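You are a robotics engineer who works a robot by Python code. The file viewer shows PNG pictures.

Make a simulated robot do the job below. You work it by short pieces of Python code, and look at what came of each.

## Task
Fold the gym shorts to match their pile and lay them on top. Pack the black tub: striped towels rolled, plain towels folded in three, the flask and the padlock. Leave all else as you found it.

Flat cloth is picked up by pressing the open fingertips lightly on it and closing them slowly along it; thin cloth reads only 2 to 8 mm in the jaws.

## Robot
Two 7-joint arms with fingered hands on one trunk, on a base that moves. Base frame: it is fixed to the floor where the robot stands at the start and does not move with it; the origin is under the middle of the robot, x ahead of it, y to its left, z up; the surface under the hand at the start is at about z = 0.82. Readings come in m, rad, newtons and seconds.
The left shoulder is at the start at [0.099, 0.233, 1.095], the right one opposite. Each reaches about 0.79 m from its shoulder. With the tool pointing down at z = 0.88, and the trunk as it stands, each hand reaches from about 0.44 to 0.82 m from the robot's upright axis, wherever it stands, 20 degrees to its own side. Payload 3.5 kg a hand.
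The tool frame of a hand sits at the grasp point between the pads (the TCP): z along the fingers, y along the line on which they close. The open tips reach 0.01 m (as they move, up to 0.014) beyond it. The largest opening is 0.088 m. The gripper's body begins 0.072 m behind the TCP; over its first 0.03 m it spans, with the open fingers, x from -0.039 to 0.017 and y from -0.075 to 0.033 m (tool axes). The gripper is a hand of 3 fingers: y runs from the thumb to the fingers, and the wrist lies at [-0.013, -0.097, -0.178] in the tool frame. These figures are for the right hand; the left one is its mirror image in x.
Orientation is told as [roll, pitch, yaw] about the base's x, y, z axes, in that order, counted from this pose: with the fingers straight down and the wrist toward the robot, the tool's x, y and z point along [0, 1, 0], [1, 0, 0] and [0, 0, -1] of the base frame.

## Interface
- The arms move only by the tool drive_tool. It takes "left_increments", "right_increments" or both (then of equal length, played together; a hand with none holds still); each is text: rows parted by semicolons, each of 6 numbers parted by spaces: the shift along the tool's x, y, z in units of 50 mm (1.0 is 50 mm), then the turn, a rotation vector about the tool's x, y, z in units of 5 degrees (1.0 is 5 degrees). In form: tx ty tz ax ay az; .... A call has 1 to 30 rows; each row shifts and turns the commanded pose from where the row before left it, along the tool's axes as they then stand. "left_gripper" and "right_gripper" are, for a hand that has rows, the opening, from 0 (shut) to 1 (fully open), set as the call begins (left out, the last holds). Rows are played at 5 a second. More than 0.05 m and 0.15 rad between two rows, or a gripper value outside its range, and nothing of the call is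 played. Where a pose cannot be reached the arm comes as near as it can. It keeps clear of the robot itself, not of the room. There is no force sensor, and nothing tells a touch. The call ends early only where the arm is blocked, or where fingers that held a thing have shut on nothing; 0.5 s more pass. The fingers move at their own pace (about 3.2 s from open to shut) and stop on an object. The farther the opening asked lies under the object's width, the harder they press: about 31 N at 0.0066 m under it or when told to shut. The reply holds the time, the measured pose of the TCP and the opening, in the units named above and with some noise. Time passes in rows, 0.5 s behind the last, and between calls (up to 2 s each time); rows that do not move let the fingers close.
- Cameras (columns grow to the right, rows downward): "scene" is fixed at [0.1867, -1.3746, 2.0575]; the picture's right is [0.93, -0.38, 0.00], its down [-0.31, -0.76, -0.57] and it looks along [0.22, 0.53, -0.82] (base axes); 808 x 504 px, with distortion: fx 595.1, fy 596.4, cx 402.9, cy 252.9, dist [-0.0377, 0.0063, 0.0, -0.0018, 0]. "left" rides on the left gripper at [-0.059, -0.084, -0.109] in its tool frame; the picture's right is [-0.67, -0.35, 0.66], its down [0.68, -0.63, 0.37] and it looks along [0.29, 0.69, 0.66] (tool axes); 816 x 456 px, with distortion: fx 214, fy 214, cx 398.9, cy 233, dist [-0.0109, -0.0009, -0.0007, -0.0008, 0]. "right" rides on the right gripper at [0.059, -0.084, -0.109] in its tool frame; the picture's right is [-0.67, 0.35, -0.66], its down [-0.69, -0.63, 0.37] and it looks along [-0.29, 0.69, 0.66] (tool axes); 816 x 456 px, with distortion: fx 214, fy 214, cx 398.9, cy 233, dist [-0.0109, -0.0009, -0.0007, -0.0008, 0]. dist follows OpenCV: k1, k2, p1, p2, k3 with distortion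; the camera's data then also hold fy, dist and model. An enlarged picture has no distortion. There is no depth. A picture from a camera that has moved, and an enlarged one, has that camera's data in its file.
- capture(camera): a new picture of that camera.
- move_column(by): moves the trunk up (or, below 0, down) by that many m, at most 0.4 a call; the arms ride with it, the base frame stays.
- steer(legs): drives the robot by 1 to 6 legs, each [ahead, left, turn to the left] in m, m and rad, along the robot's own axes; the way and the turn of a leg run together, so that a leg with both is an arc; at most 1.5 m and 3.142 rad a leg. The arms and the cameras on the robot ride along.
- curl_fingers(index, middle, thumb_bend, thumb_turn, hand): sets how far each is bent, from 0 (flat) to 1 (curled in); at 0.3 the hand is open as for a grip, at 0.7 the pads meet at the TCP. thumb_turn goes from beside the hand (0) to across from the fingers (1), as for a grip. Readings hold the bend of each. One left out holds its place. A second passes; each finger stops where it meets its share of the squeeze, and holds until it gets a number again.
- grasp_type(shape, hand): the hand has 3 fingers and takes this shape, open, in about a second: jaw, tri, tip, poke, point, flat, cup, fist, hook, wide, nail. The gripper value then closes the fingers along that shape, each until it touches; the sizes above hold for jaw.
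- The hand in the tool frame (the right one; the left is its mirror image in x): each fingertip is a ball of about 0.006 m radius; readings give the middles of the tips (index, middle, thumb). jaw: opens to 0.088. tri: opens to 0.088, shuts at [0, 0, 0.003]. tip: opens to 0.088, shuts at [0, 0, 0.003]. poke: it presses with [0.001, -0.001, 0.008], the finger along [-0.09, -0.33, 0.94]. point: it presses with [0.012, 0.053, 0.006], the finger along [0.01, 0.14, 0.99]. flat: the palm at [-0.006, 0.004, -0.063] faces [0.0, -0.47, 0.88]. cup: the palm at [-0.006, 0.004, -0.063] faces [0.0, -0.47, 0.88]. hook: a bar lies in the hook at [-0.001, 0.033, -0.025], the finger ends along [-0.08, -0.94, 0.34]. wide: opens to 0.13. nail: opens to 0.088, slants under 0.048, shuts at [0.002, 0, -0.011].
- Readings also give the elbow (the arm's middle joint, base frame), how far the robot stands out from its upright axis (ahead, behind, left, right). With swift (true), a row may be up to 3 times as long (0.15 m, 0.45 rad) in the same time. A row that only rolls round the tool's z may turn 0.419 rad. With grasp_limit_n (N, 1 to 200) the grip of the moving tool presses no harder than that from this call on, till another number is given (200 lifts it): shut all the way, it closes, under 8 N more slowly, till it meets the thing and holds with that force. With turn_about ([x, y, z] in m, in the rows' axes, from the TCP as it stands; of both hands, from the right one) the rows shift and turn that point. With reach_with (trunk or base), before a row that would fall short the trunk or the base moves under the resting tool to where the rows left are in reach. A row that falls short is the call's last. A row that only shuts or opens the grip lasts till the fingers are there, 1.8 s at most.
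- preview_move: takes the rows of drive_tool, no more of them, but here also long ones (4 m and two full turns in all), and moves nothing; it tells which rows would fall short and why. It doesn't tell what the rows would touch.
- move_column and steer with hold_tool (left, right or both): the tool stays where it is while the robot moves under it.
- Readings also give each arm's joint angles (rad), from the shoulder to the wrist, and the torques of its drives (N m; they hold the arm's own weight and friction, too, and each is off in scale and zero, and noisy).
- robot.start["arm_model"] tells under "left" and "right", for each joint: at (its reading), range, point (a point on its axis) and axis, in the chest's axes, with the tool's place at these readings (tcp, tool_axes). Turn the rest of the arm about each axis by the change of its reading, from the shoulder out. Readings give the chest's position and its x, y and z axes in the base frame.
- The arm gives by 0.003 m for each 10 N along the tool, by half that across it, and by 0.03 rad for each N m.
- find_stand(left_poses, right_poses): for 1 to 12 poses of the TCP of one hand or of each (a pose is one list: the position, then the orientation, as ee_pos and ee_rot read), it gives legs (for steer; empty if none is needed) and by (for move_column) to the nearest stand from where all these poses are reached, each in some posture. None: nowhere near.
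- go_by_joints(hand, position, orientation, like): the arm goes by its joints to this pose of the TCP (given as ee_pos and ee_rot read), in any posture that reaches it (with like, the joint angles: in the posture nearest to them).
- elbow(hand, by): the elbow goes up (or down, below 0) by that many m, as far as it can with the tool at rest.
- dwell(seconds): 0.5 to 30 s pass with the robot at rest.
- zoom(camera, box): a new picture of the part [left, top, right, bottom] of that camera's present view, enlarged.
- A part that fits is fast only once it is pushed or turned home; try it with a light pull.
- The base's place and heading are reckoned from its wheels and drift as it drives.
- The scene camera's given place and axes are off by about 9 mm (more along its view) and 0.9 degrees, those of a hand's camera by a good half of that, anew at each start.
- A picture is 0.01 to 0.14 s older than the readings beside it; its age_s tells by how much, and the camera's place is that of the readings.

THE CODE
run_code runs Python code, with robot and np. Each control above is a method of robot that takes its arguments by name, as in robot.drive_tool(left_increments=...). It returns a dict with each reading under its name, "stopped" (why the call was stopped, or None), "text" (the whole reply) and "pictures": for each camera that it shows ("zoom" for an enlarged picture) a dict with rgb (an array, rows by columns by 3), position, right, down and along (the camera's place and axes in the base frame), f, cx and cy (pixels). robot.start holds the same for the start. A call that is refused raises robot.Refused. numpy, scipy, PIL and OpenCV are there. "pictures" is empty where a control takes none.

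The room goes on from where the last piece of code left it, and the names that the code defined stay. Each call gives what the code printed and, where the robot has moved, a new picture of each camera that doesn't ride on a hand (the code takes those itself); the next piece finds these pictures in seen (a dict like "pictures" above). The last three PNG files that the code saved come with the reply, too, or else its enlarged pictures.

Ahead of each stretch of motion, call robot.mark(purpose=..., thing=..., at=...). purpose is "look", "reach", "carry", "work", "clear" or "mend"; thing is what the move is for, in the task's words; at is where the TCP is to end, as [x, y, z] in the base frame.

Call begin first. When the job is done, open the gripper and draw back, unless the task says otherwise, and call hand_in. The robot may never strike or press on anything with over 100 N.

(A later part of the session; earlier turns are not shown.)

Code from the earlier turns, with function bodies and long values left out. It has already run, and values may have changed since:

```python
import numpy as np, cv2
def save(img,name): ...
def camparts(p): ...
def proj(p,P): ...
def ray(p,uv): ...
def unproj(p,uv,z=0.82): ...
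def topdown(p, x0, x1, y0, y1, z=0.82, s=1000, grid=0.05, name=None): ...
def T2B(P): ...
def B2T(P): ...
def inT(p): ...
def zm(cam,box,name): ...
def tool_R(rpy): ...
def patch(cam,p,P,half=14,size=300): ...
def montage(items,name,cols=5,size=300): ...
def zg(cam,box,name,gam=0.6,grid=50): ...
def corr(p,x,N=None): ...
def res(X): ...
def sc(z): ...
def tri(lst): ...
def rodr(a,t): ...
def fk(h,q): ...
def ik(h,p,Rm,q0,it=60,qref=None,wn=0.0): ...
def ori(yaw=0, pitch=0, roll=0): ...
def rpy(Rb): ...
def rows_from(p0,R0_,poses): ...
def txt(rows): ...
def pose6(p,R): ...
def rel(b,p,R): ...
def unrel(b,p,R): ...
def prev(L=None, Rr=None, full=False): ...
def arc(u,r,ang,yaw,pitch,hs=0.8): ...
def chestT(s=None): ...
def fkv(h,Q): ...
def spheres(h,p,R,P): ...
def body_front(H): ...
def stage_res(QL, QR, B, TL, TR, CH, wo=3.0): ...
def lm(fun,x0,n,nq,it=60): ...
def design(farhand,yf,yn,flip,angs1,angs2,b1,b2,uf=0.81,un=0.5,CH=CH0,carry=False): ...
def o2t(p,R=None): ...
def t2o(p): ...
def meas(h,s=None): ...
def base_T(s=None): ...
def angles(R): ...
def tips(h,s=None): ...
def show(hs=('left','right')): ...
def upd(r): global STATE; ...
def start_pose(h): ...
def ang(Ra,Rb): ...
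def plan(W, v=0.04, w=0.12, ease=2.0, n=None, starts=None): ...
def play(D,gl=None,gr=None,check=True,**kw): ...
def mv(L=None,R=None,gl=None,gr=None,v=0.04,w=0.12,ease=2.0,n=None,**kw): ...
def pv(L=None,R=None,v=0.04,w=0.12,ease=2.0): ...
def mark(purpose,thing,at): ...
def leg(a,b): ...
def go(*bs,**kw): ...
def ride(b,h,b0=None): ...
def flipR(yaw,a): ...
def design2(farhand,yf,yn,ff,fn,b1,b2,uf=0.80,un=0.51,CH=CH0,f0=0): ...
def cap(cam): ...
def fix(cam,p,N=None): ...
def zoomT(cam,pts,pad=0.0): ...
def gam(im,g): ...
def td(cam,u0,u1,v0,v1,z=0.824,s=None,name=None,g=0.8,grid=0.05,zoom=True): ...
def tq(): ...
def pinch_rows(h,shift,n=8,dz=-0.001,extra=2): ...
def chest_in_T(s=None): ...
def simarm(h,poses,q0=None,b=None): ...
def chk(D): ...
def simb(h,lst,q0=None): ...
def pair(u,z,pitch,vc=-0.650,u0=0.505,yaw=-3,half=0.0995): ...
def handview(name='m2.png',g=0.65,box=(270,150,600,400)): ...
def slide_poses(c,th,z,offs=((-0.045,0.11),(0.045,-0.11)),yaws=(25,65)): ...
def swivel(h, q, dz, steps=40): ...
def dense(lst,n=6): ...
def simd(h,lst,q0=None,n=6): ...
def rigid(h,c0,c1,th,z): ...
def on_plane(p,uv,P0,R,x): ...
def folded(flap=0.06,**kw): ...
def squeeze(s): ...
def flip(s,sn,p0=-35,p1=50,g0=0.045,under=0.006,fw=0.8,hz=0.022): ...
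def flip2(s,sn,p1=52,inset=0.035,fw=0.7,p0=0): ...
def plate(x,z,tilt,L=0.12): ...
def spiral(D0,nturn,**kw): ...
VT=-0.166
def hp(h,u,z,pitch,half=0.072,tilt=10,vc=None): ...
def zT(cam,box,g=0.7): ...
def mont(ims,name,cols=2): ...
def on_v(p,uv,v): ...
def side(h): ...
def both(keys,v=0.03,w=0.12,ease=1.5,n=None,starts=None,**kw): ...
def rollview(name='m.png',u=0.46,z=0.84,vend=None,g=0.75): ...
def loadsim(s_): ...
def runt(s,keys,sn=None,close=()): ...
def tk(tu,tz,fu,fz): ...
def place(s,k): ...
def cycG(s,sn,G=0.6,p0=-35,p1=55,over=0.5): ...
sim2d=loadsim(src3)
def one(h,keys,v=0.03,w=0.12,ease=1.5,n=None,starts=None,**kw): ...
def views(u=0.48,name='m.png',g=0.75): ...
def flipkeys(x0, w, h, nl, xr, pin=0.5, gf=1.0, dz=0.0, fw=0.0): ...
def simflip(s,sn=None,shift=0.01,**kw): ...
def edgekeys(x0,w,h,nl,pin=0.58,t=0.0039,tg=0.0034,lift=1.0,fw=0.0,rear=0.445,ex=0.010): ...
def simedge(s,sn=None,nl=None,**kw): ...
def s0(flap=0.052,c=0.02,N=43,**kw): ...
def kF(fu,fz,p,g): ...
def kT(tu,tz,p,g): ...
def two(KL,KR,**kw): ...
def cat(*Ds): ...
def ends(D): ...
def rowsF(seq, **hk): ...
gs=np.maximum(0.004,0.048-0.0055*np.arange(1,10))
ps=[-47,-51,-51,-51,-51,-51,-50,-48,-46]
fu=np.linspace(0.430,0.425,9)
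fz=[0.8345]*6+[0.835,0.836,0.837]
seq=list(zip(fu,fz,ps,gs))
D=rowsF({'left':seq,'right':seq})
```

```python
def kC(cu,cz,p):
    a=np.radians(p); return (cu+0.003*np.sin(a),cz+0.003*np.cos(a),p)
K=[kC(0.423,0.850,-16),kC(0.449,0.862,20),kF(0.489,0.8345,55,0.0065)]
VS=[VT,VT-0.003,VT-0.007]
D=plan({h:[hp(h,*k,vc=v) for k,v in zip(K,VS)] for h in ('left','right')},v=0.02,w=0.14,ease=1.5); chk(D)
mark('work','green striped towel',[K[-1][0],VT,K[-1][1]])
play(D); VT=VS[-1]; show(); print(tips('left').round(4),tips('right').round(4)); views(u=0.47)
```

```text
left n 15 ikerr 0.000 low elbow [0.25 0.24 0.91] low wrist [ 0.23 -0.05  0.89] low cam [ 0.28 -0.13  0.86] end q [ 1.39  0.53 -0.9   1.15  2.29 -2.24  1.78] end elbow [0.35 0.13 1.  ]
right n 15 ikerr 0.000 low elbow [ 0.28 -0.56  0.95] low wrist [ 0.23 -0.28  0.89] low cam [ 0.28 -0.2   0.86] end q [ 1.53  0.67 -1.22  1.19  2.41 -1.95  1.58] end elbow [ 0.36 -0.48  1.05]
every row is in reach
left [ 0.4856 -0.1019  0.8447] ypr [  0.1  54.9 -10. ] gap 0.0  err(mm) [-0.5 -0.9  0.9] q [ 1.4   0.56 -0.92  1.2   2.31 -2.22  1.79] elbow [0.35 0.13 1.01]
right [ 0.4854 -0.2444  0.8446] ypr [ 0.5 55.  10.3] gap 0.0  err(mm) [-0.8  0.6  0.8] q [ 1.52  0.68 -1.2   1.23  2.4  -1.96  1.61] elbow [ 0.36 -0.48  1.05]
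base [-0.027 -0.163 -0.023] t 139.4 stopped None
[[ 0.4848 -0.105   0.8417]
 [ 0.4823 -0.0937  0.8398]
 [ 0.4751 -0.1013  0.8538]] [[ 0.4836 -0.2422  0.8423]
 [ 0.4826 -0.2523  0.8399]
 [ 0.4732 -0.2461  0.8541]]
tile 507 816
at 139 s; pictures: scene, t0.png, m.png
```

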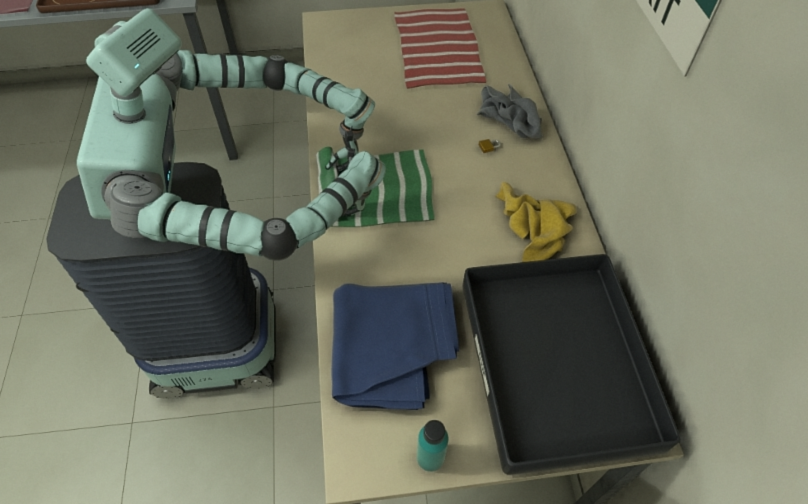

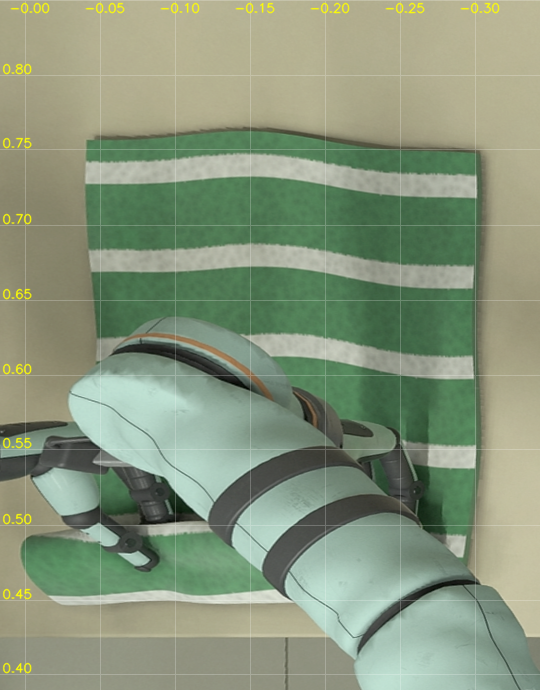

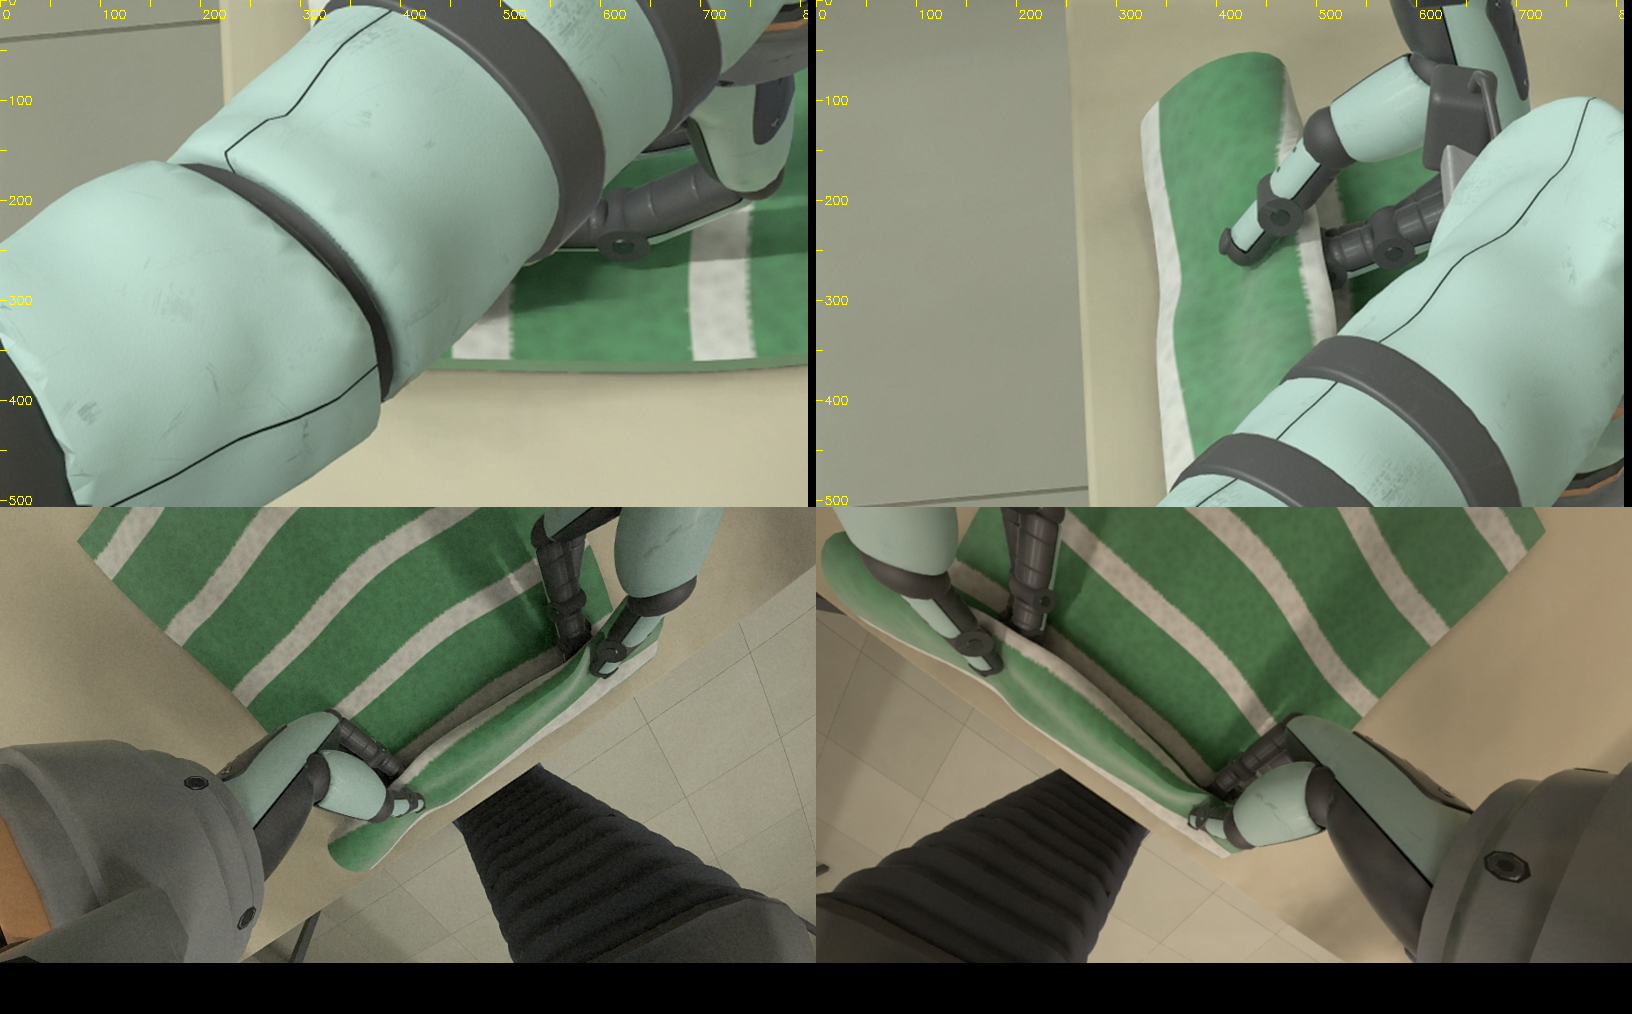

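```python
def rowsT(seq,**hk):
    return {h:[hp(h,*kT(*e),**hk) for e in seq[h]] for h in seq}
def relseq(tu,tz0,tz1,g0,g1,zf=0.8365,du=0.002):
    n=int(np.ceil((g1-g0)/0.0055)); out=[]
    for k in range(1,n+1):
        g=min(g1,g0+0.0055*k); tz=tz0+(tz1-tz0)*min(1,k/3.5)
        out.append((tu+du*min(1,k/3),tz,min(55,np.degrees(np.arcsin(np.clip((tz-zf)/(g+0.012),-1,1)))),g))
    return out
seq=relseq(0.477,0.851,0.8385,0.004,0.048); print(np.round(seq,4))
D1=rowsT({'left':seq,'right':seq})
for h in D1:
    r=np.array(rows_from(*start_pose(h),D1[h])); print(np.linalg.norm(r[:,3:],axis=1).round(2))
```

```text
[[ 0.4777  0.8474 30.551   0.0095]
 [ 0.4783  0.8439 15.8123  0.015 ]
 [ 0.479   0.8403  6.6892  0.0205]
 [ 0.479   0.8385  3.017   0.026 ]
 [ 0.479   0.8385  2.6352  0.0315]
 [ 0.479   0.8385  2.3393  0.037 ]
 [ 0.479   0.8385  2.1031  0.0425]
 [ 0.479   0.8385  1.9102  0.048 ]]
[4.89 2.95 1.82 0.73 0.08 0.06 0.05 0.04]
[4.89 2.95 1.82 0.73 0.08 0.06 0.05 0.04]
at 139 s; pictures: none, as the robot has not moved
```

```python
g0=0.0065
D0=both([kF(0.492,0.835,22,g0)],v=0.02,w=0.145,ease=0.5,n=4)
tu=sim2d.fromF(0.492,0.835,22,g0)[0]; print(tu)
seq=[(tu,0.8405,14,0.0095),(tu+.001,0.839,7,0.015)]+[(tu+.002,0.8385,3,g) for g in (0.0205,0.026,0.0315,0.037,0.0425,0.048)]
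D1=rowsT({'left':seq,'right':seq}); g=0.048
D2=both([kT(0.474,0.860,-2,g),kT(0.452,0.862,-8,g),kT(0.433,0.846,-18,g)],v=0.016,w=0.12,ease=1.2,starts=ends(D1))
chk(cat(D0,D1,D2))
mark('work','green striped towel',[0.505,VT,0.84]); play(D0); play(cat(D1,D2),gl=g/0.088,gr=g/0.088); show(); views(u=0.47)
```

```text
0.47484709869051445
left n 18 ikerr 0.000 low elbow [0.28 0.22 0.92] low wrist [ 0.31 -0.06  0.99] low cam [ 0.34 -0.14  0.94] end q [ 0.98  0.74 -0.94  2.29  0.77 -1.92  2.04] end elbow [0.28 0.22 0.92]
right n 18 ikerr 0.000 low elbow [ 0.3  -0.58  1.  ] low wrist [ 0.32 -0.29  0.99] low cam [ 0.34 -0.21  0.94] end q [ 1.22  0.95 -1.22  2.33  0.8  -1.77  2.25] end elbow [ 0.3  -0.58  1.  ]
every row is in reach
left [ 0.4605 -0.1013  0.8582] ypr [ -0.1 -18.   -9.9] gap 0.047  err(mm) [-0.1 -0.3  0.1] q [ 0.96  0.73 -0.92  2.3   0.78 -1.93  2.03] elbow [0.28 0.22 0.92]
right [ 0.4609 -0.2453  0.8587] ypr [  0.3 -17.8   9.9] gap 0.0476  err(mm) [ 0.3 -0.3  0.6] q [ 1.2   0.93 -1.18  2.34  0.81 -1.79  2.23] elbow [ 0.3  -0.58  1.  ]
base [-0.026 -0.163 -0.023] t 144.1 stopped None
tile 507 816
at 144 s; pictures: scene, t0.png, m.png
```

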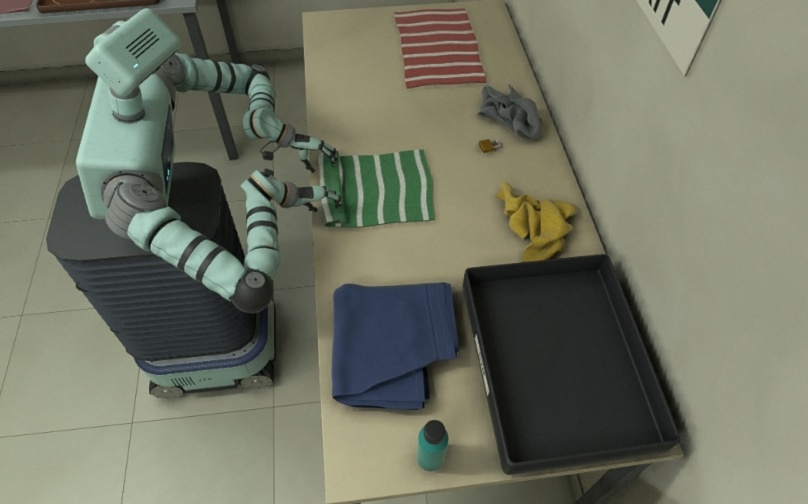

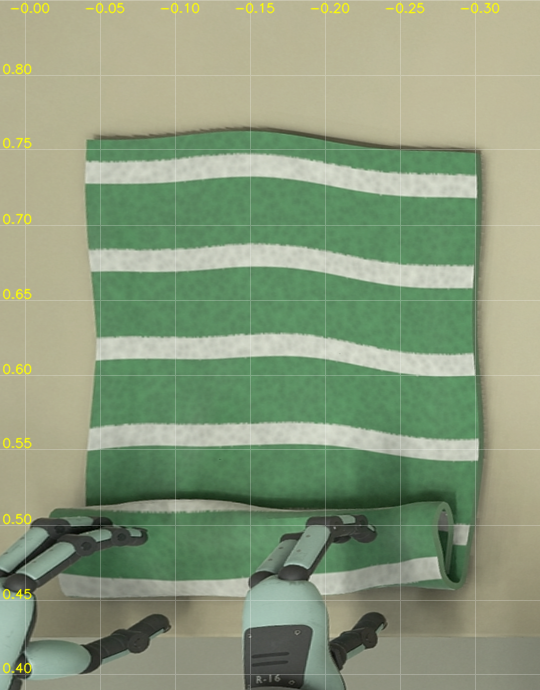

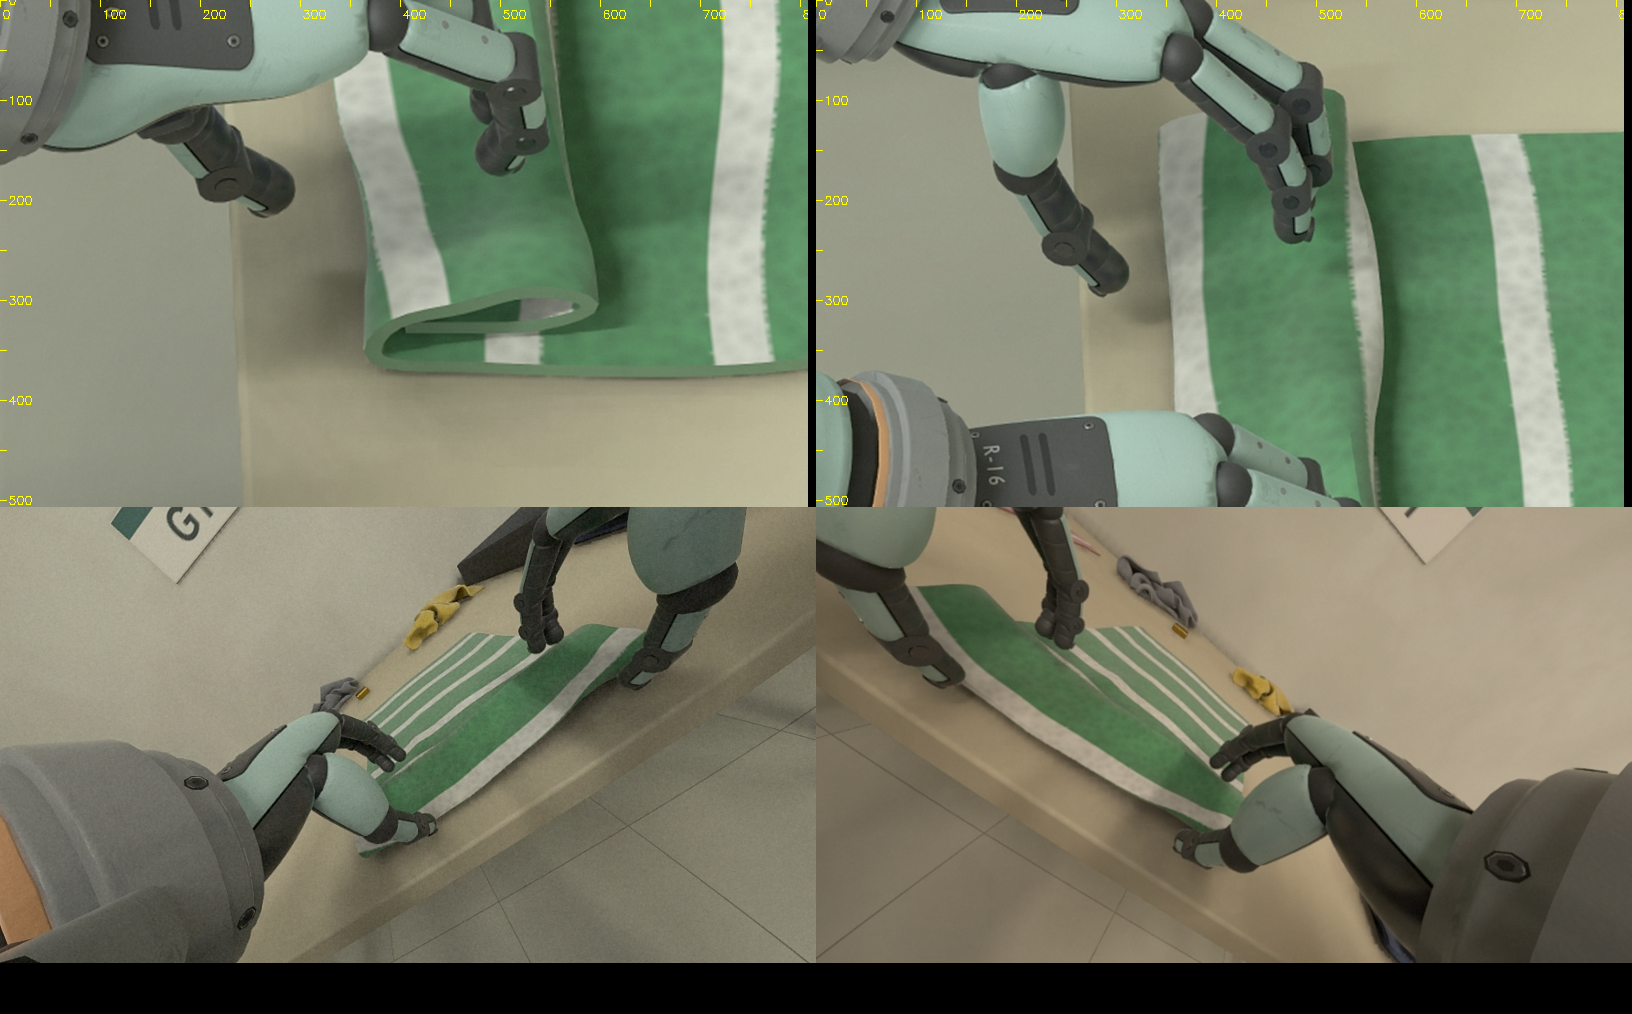

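```python
def pinslide(xl,xr,zf,h,g=0.048,xe=0.430,pend=-48):
    L=g+0.012; p0=-np.degrees(np.arcsin((zf-0.830)/L))
    A=lambda x:[kF(x+0.001,zf+0.010,p0-8,g),kF(x,zf,p0,g)]
    D1=two(A(xl),A(xr),v=[0.012,0.007],w=0.1,ease=1.0)
    B=lambda x:[kF(0.470,zf,p0,g),kF(0.449,zf,p0-14,g),kF(xe,zf,pend,g)]
    D2=two(B(xl),B(xr),v=0.013,w=0.12,ease=1.2,starts=ends(D1))
    return cat(D1,D2)
def clamp(zf,nl,g=0.048,xe=0.430,x1=0.425):
    g1=0.0037*nl-0.001; n=int(np.ceil((g-g1)/0.0055))+1
    gs=np.maximum(g1,g-0.0055*np.arange(1,n+1)); ps=np.full(n,-51.); ps[-2:]=(-49,-46); fz=np.full(n,zf); fz[-2:]+=(0.001,0.002)
    seq=list(zip(np.linspace(xe,x1,n),fz,ps,gs)); return rowsF({'left':seq,'right':seq})
zf=0.8382
D=pinslide(0.490,0.492,zf,0.025); Dc=clamp(zf,3); chk(cat(D,Dc))
mark('work','green striped towel',[0.417,VT,0.834]); play(D); show(); views(u=0.44)
```

```text
left n 21 ikerr 0.000 low elbow [0.23 0.23 0.88] low wrist [ 0.22 -0.06  0.85] low cam [ 0.27 -0.14  0.83] end q [ 0.82  0.74 -1.35  2.33 -0.14 -1.89  2.22] end elbow [0.24 0.23 0.89]
right n 21 ikerr 0.000 low elbow [ 0.26 -0.56  0.92] low wrist [ 0.22 -0.29  0.85] low cam [ 0.27 -0.21  0.83] end q [ 0.99  0.84 -1.52  2.36 -0.03 -2.01  2.45] end elbow [ 0.26 -0.57  0.93]
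every row is in reach
left [ 0.4077 -0.1011  0.8187] ypr [ -0.2 -48.3  -9.7] gap 0.0484  err(mm) [-0.  -0.1  0.8] q [ 0.79  0.73 -1.41  2.3  -0.25 -1.89  2.26] elbow [0.23 0.23 0.88]
right [ 0.4077 -0.2455  0.8187] ypr [  0.2 -48.    9.8] gap 0.0476  err(mm) [ 0.  -0.5  0.8] q [ 0.97  0.82 -1.59  2.33 -0.11 -2.04  2.5 ] elbow [ 0.26 -0.57  0.92]
base [-0.027 -0.163 -0.023] t 147.2 stopped None
tile 507 816
at 147 s; pictures: scene, t0.png, m.png
```

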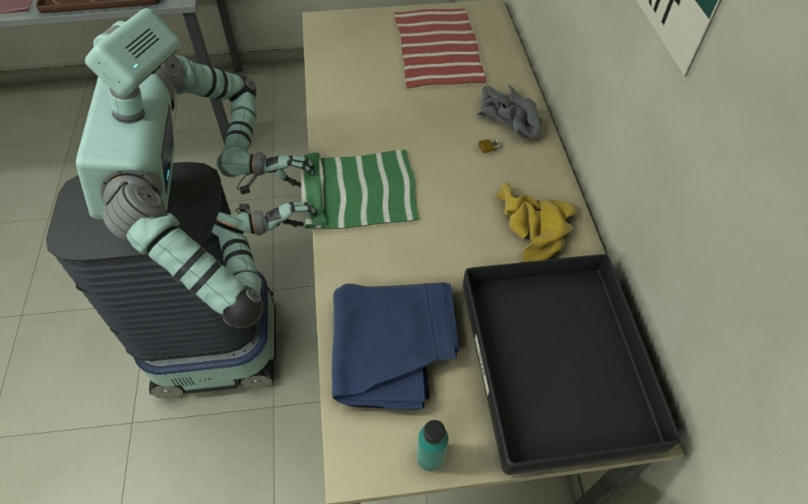

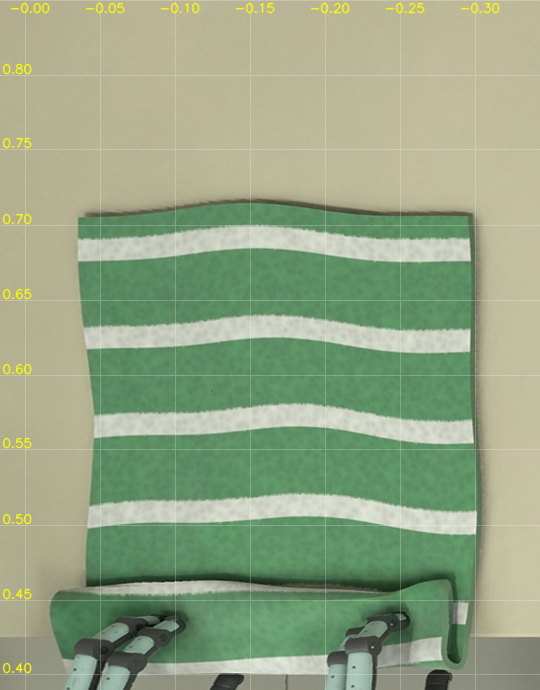

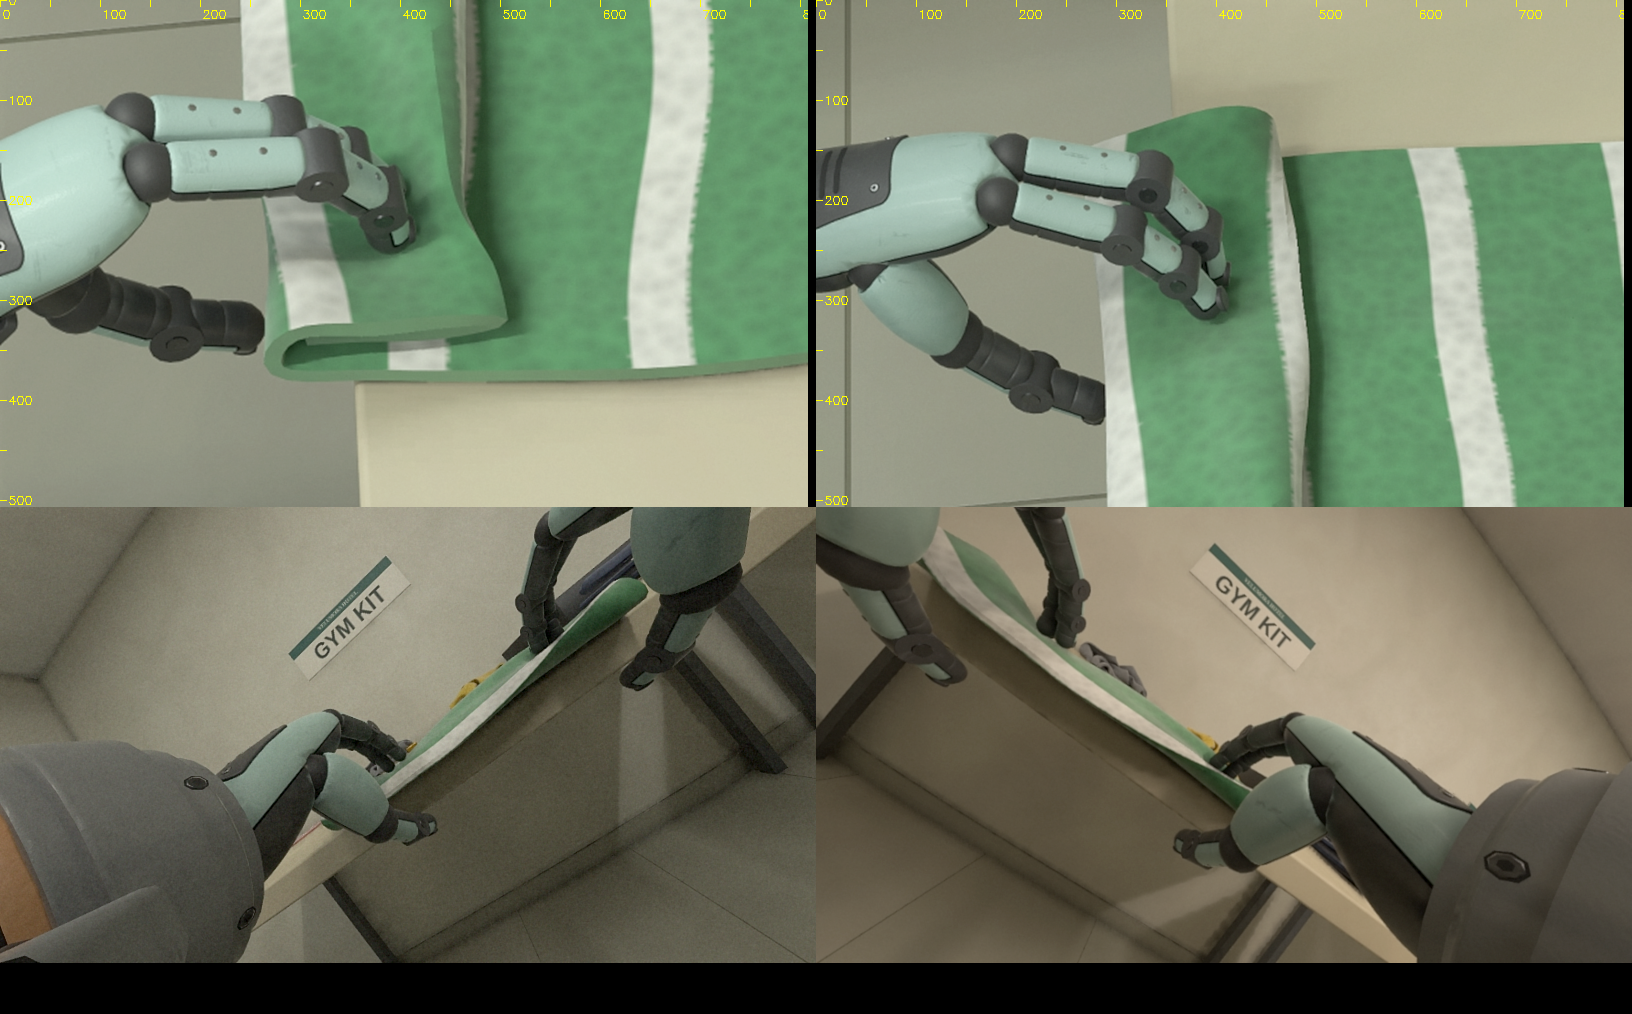

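```python
play(Dc,gl=0,gr=0,grasp_limit_n=10); print(tips('left').round(4),tips('right').round(4))
def flip(leg,g,dv=0.0,dl=0.0,xr=0.447,zf=0.8355,pe=52):
    global VT
    K=lambda d:[kC(0.423,0.822+0.88*leg,-16),kC(xr+0.002+d/2,0.831+leg,20),kF(xr+leg+0.010+d,zf,pe,g)]
    VS=[VT,VT+dv/2,VT+dv]
    D=plan({h:[hp(h,*k,vc=v) for k,v in zip(K(dl if h=='left' else 0),VS)] for h in ('left','right')},v=0.022,w=0.145,ease=1.3); return D,VS[-1]
Lt=[np.linalg.norm(tips(h)[:2].mean(0)-tips(h)[2]) for h in ('left','right')]; print(Lt)
assert min(Lt)>0.017
D,vt=flip(0.040,np.mean(Lt)-0.012,dv=-0.004,dl=0.003); chk(D)
mark('work','green striped towel',[0.493,vt,0.846]); play(D); VT=vt; show(); print(tips('left').round(4),tips('right').round(4)); views(u=0.47)
```

```text
[[ 0.4207 -0.1086  0.8369]
 [ 0.4244 -0.0943  0.8358]
 [ 0.408  -0.102   0.8257]] [[ 0.4224 -0.2387  0.8373]
 [ 0.4258 -0.2529  0.8373]
 [ 0.4093 -0.2443  0.8231]]
[np.float64(0.01807940817615443), np.float64(0.020518589132783992)]
left n 14 ikerr 0.000 low elbow [0.24 0.23 0.89] low wrist [ 0.23 -0.06  0.9 ] low cam [ 0.27 -0.14  0.87] end q [ 1.32  0.44 -0.69  1.14  2.18 -2.41  1.85] end elbow [0.35 0.11 0.98]
right n 14 ikerr 0.000 low elbow [ 0.27 -0.57  0.93] low wrist [ 0.23 -0.29  0.9 ] low cam [ 0.27 -0.21  0.87] end q [ 1.46  0.66 -1.09  1.21  2.31 -2.01  1.62] end elbow [ 0.35 -0.48  1.03]
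every row is in reach
left [ 0.4961 -0.1063  0.8458] ypr [-0.  52.3 -9.6] gap 0.0  err(mm) [-0.3 -1.3  0.8] q [ 1.34  0.47 -0.74  1.17  2.22 -2.37  1.86] elbow [0.35 0.12 0.98]
right [ 0.4933 -0.2484  0.8457] ypr [ 0.7 52.1 10.6] gap 0.0  err(mm) [-0.1  0.6  0.7] q [ 1.48  0.68 -1.11  1.25  2.33 -2.    1.63] elbow [ 0.35 -0.49  1.04]
base [-0.027 -0.163 -0.023] t 152.6 stopped None
[[ 0.4962 -0.1132  0.8417]
 [ 0.4949 -0.0982  0.84  ]
 [ 0.4877 -0.107   0.8521]] [[ 0.4924 -0.2435  0.8424]
 [ 0.4929 -0.2565  0.8396]
 [ 0.4813 -0.249   0.8548]]
tile 507 816
at 153 s; pictures: scene, t0.png, m.png
```

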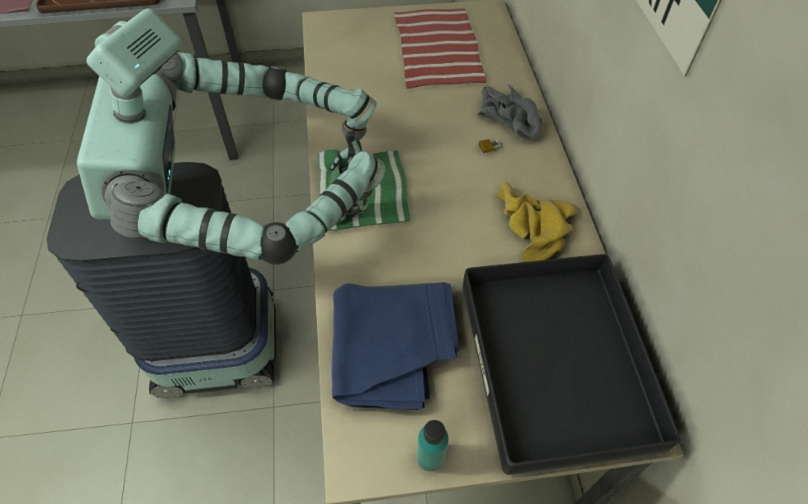

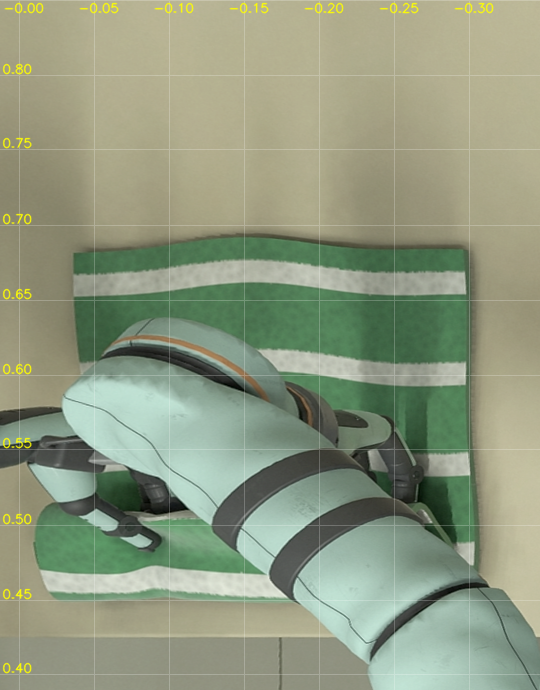

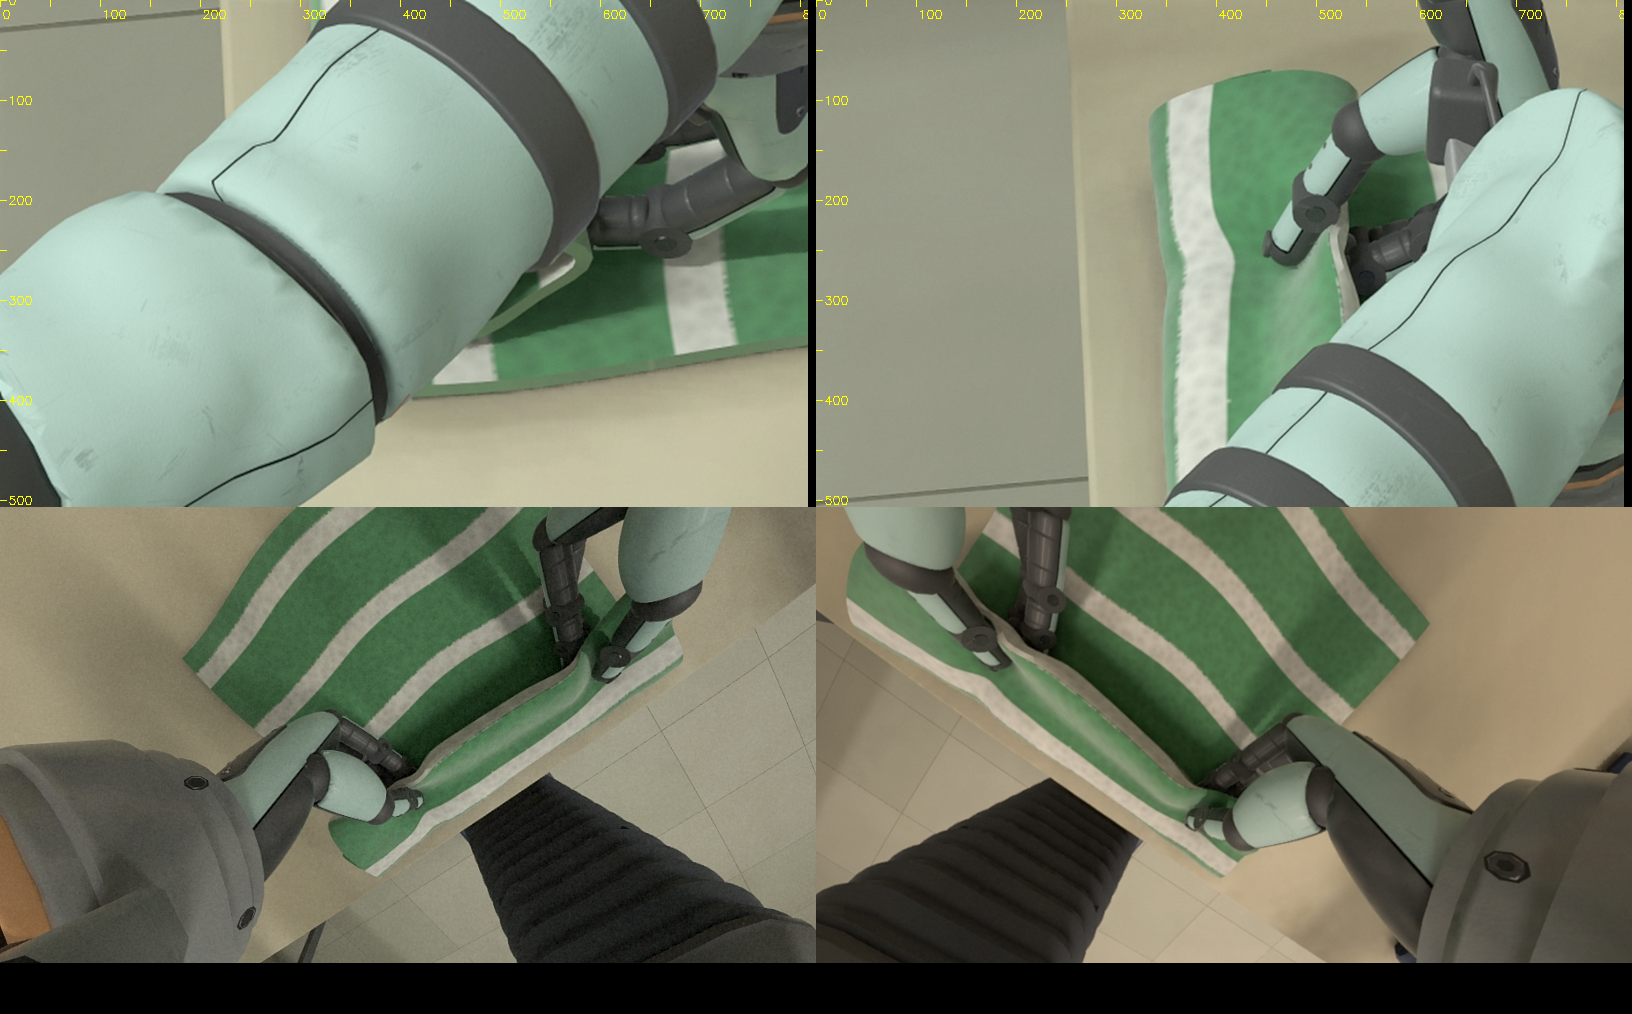

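```python
def release(fu,g0,zt,htop,g=0.048,dl=0.0,tb=0.433,swing=True):
    L=g0+0.012; p1=max(22,np.degrees(np.arcsin(min(0.9,(zt+0.0035-0.8355)/L))))
    D0=two([kF(fu+dl,0.8355,p1,g0)],[kF(fu,0.8355,p1,g0)],v=0.02,w=0.145,ease=0.5)
    tu=sim2d.fromF(fu,0.8355,p1,g0)[0]; n=int(np.ceil((g-g0+0.002)/0.0055)); seq=[]; p=p1
    for k in range(1,n+1):
        gk=min(g,g0-0.002+0.0055*k); tz=zt+0.002*max(0,1-(k-1)/2); p=max(p-8.2,np.degrees(np.arcsin((tz-0.8365)/(gk+0.012))))
        seq.append((tu+0.001*min(2,k-1),max(tz,0.8355+(gk+0.012)*np.sin(np.radians(p))),p,gk))
    D1=rowsT({'left':[(e[0]+dl,)+e[1:] for e in seq],'right':seq})
    if swing: D1=cat(D1,both([kT(tu-0.002,htop+0.012,0,g),kT(0.454,htop+0.013,-7,g),kT(tb,htop-0.004,-17,g)],v=0.017,w=0.12,ease=1.2,starts=ends(D1)))
    return D0,D1
D0,D1=release(0.498,0.007,0.8428,0.853,dl=0.003); chk(cat(D0,D1))
mark('work','green striped towel',[0.51,VT,0.845]); play(D0); play(D1,gl=0.048/0.088,gr=0.048/0.088); show(); views(u=0.47)
```

```text
left n 17 ikerr 0.000 low elbow [0.26 0.19 0.88] low wrist [ 0.32 -0.06  1.  ] low cam [ 0.35 -0.14  0.95] end q [ 0.85  0.6  -0.78  2.28  0.76 -1.98  1.87] end elbow [0.26 0.19 0.88]
right n 17 ikerr 0.000 low elbow [ 0.29 -0.58  0.98] low wrist [ 0.32 -0.29  1.  ] low cam [ 0.35 -0.21  0.95] end q [ 1.14  0.93 -1.11  2.33  0.83 -1.79  2.17] end elbow [ 0.29 -0.58  0.98]
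every row is in reach
left [ 0.4609 -0.1062  0.8616] ypr [ -0.3 -16.9  -9.8] gap 0.0484  err(mm) [ 0.1 -1.2  1. ] q [ 0.84  0.58 -0.76  2.28  0.76 -2.    1.85] elbow [0.26 0.19 0.88]
right [ 0.4609 -0.2488  0.8611] ypr [  0.1 -16.9  10.2] gap 0.0487  err(mm) [0.1 0.2 0.5] q [ 1.12  0.92 -1.08  2.34  0.84 -1.81  2.15] elbow [ 0.29 -0.58  0.98]
base [-0.026 -0.163 -0.023] t 156.8 stopped None
tile 507 816
at 157 s; pictures: scene, t0.png, m.png
```

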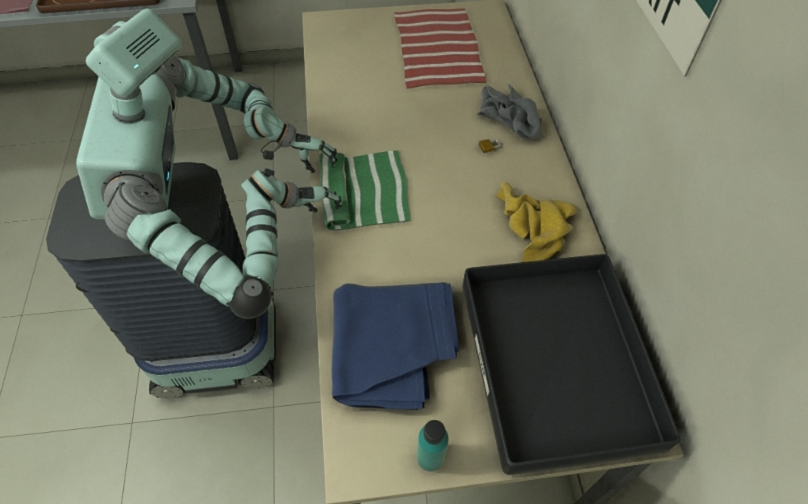

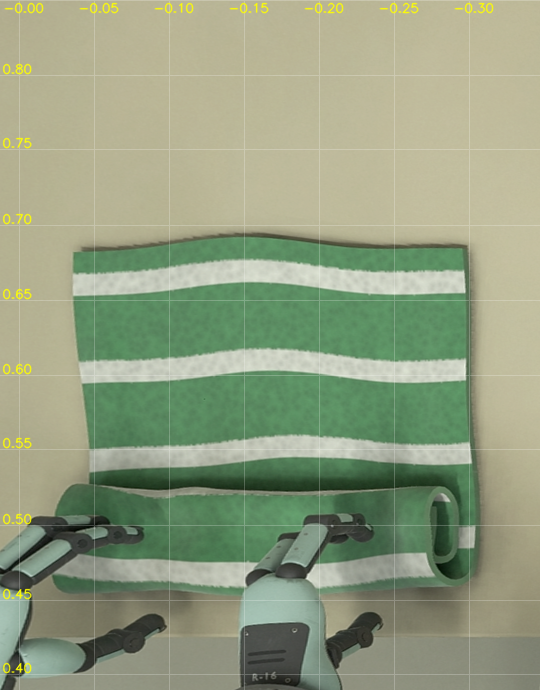

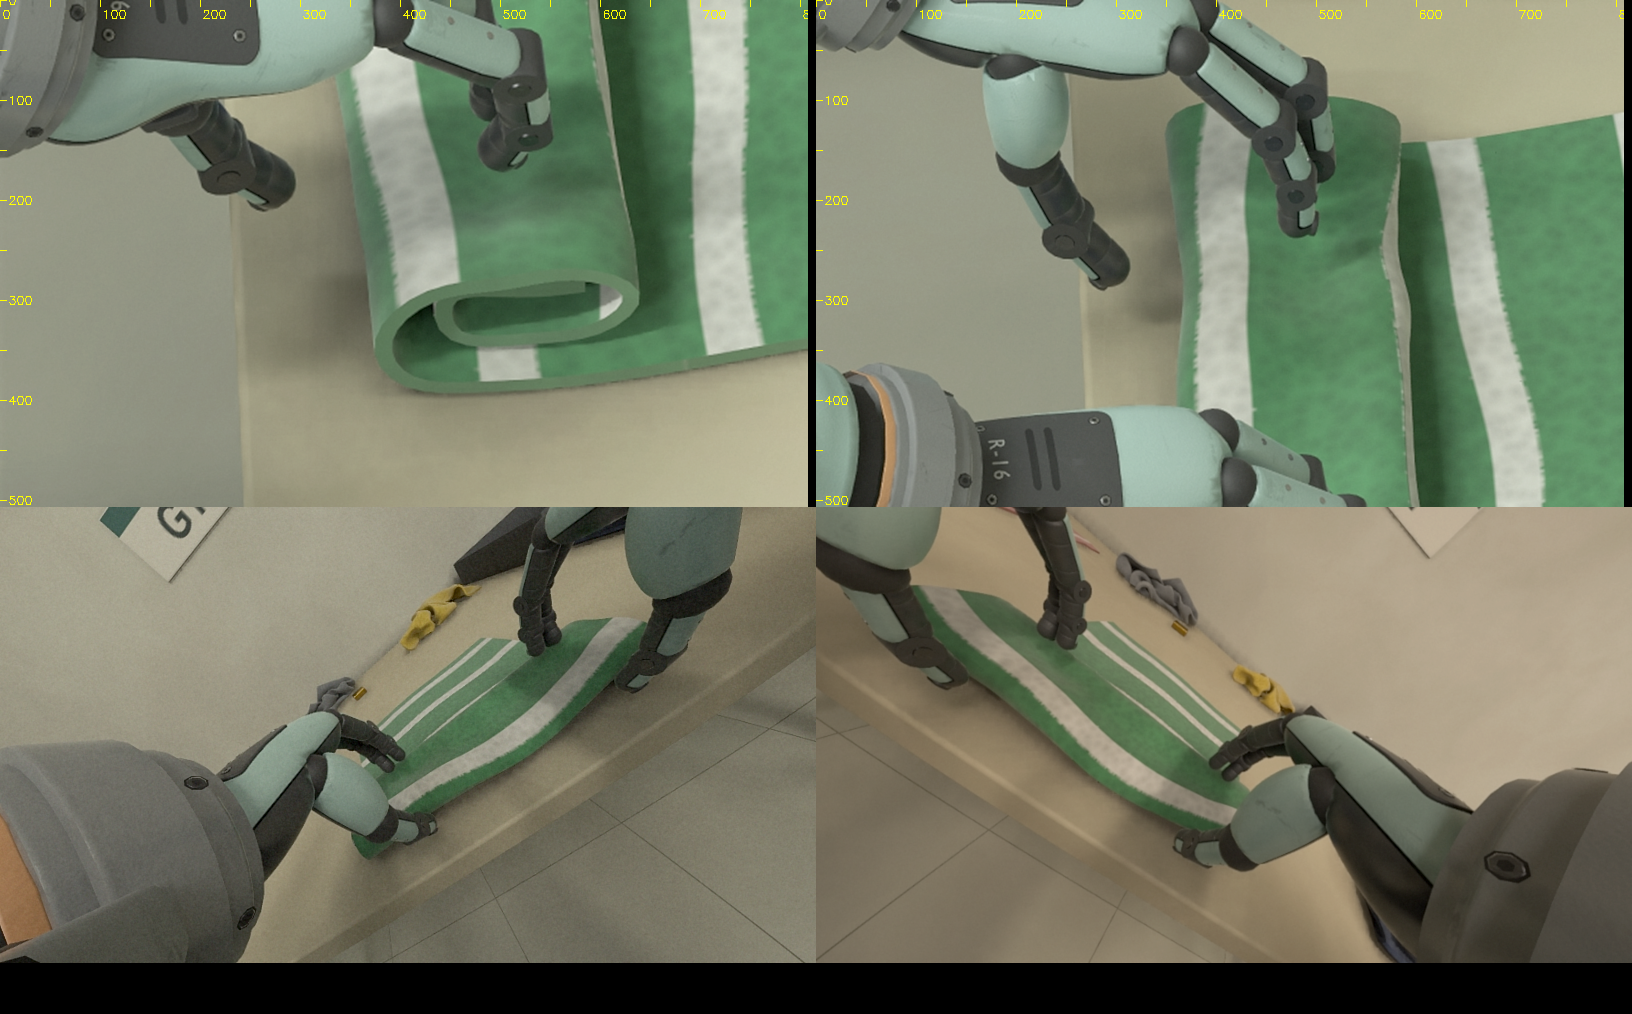

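```python
zf=0.8422
D=pinslide(0.499,0.501,zf,0.03); Dc=clamp(zf,4); chk(cat(D,Dc))
mark('work','green striped towel',[0.415,VT,0.836]); play(D); show(); views(u=0.44)
```

```text
left n 22 ikerr 0.000 low elbow [0.2  0.23 0.86] low wrist [ 0.22 -0.06  0.86] low cam [ 0.27 -0.14  0.83] end q [ 0.7   0.69 -1.22  2.33 -0.23 -1.77  2.05] end elbow [0.21 0.22 0.86]
right n 22 ikerr 0.000 low elbow [ 0.24 -0.57  0.91] low wrist [ 0.22 -0.29  0.86] low cam [ 0.27 -0.21  0.83] end q [ 0.9   0.85 -1.44  2.38 -0.09 -1.93  2.35] end elbow [ 0.25 -0.58  0.92]
every row is in reach
left [ 0.4076 -0.1057  0.8224] ypr [ -0.1 -48.3  -9.8] gap 0.0487  err(mm) [-0.1 -0.7  0.5] q [ 0.68  0.69 -1.29  2.3  -0.33 -1.77  2.11] elbow [0.2  0.23 0.86]
right [ 0.4078 -0.2487  0.8229] ypr [ -0.  -47.8  10.1] gap 0.0484  err(mm) [0.1 0.3 1. ] q [ 0.88  0.83 -1.49  2.35 -0.18 -1.95  2.38] elbow [ 0.24 -0.57  0.91]
base [-0.027 -0.163 -0.023] t 160.0 stopped None
tile 507 816
at 160 s; pictures: scene, t0.png, m.png
```

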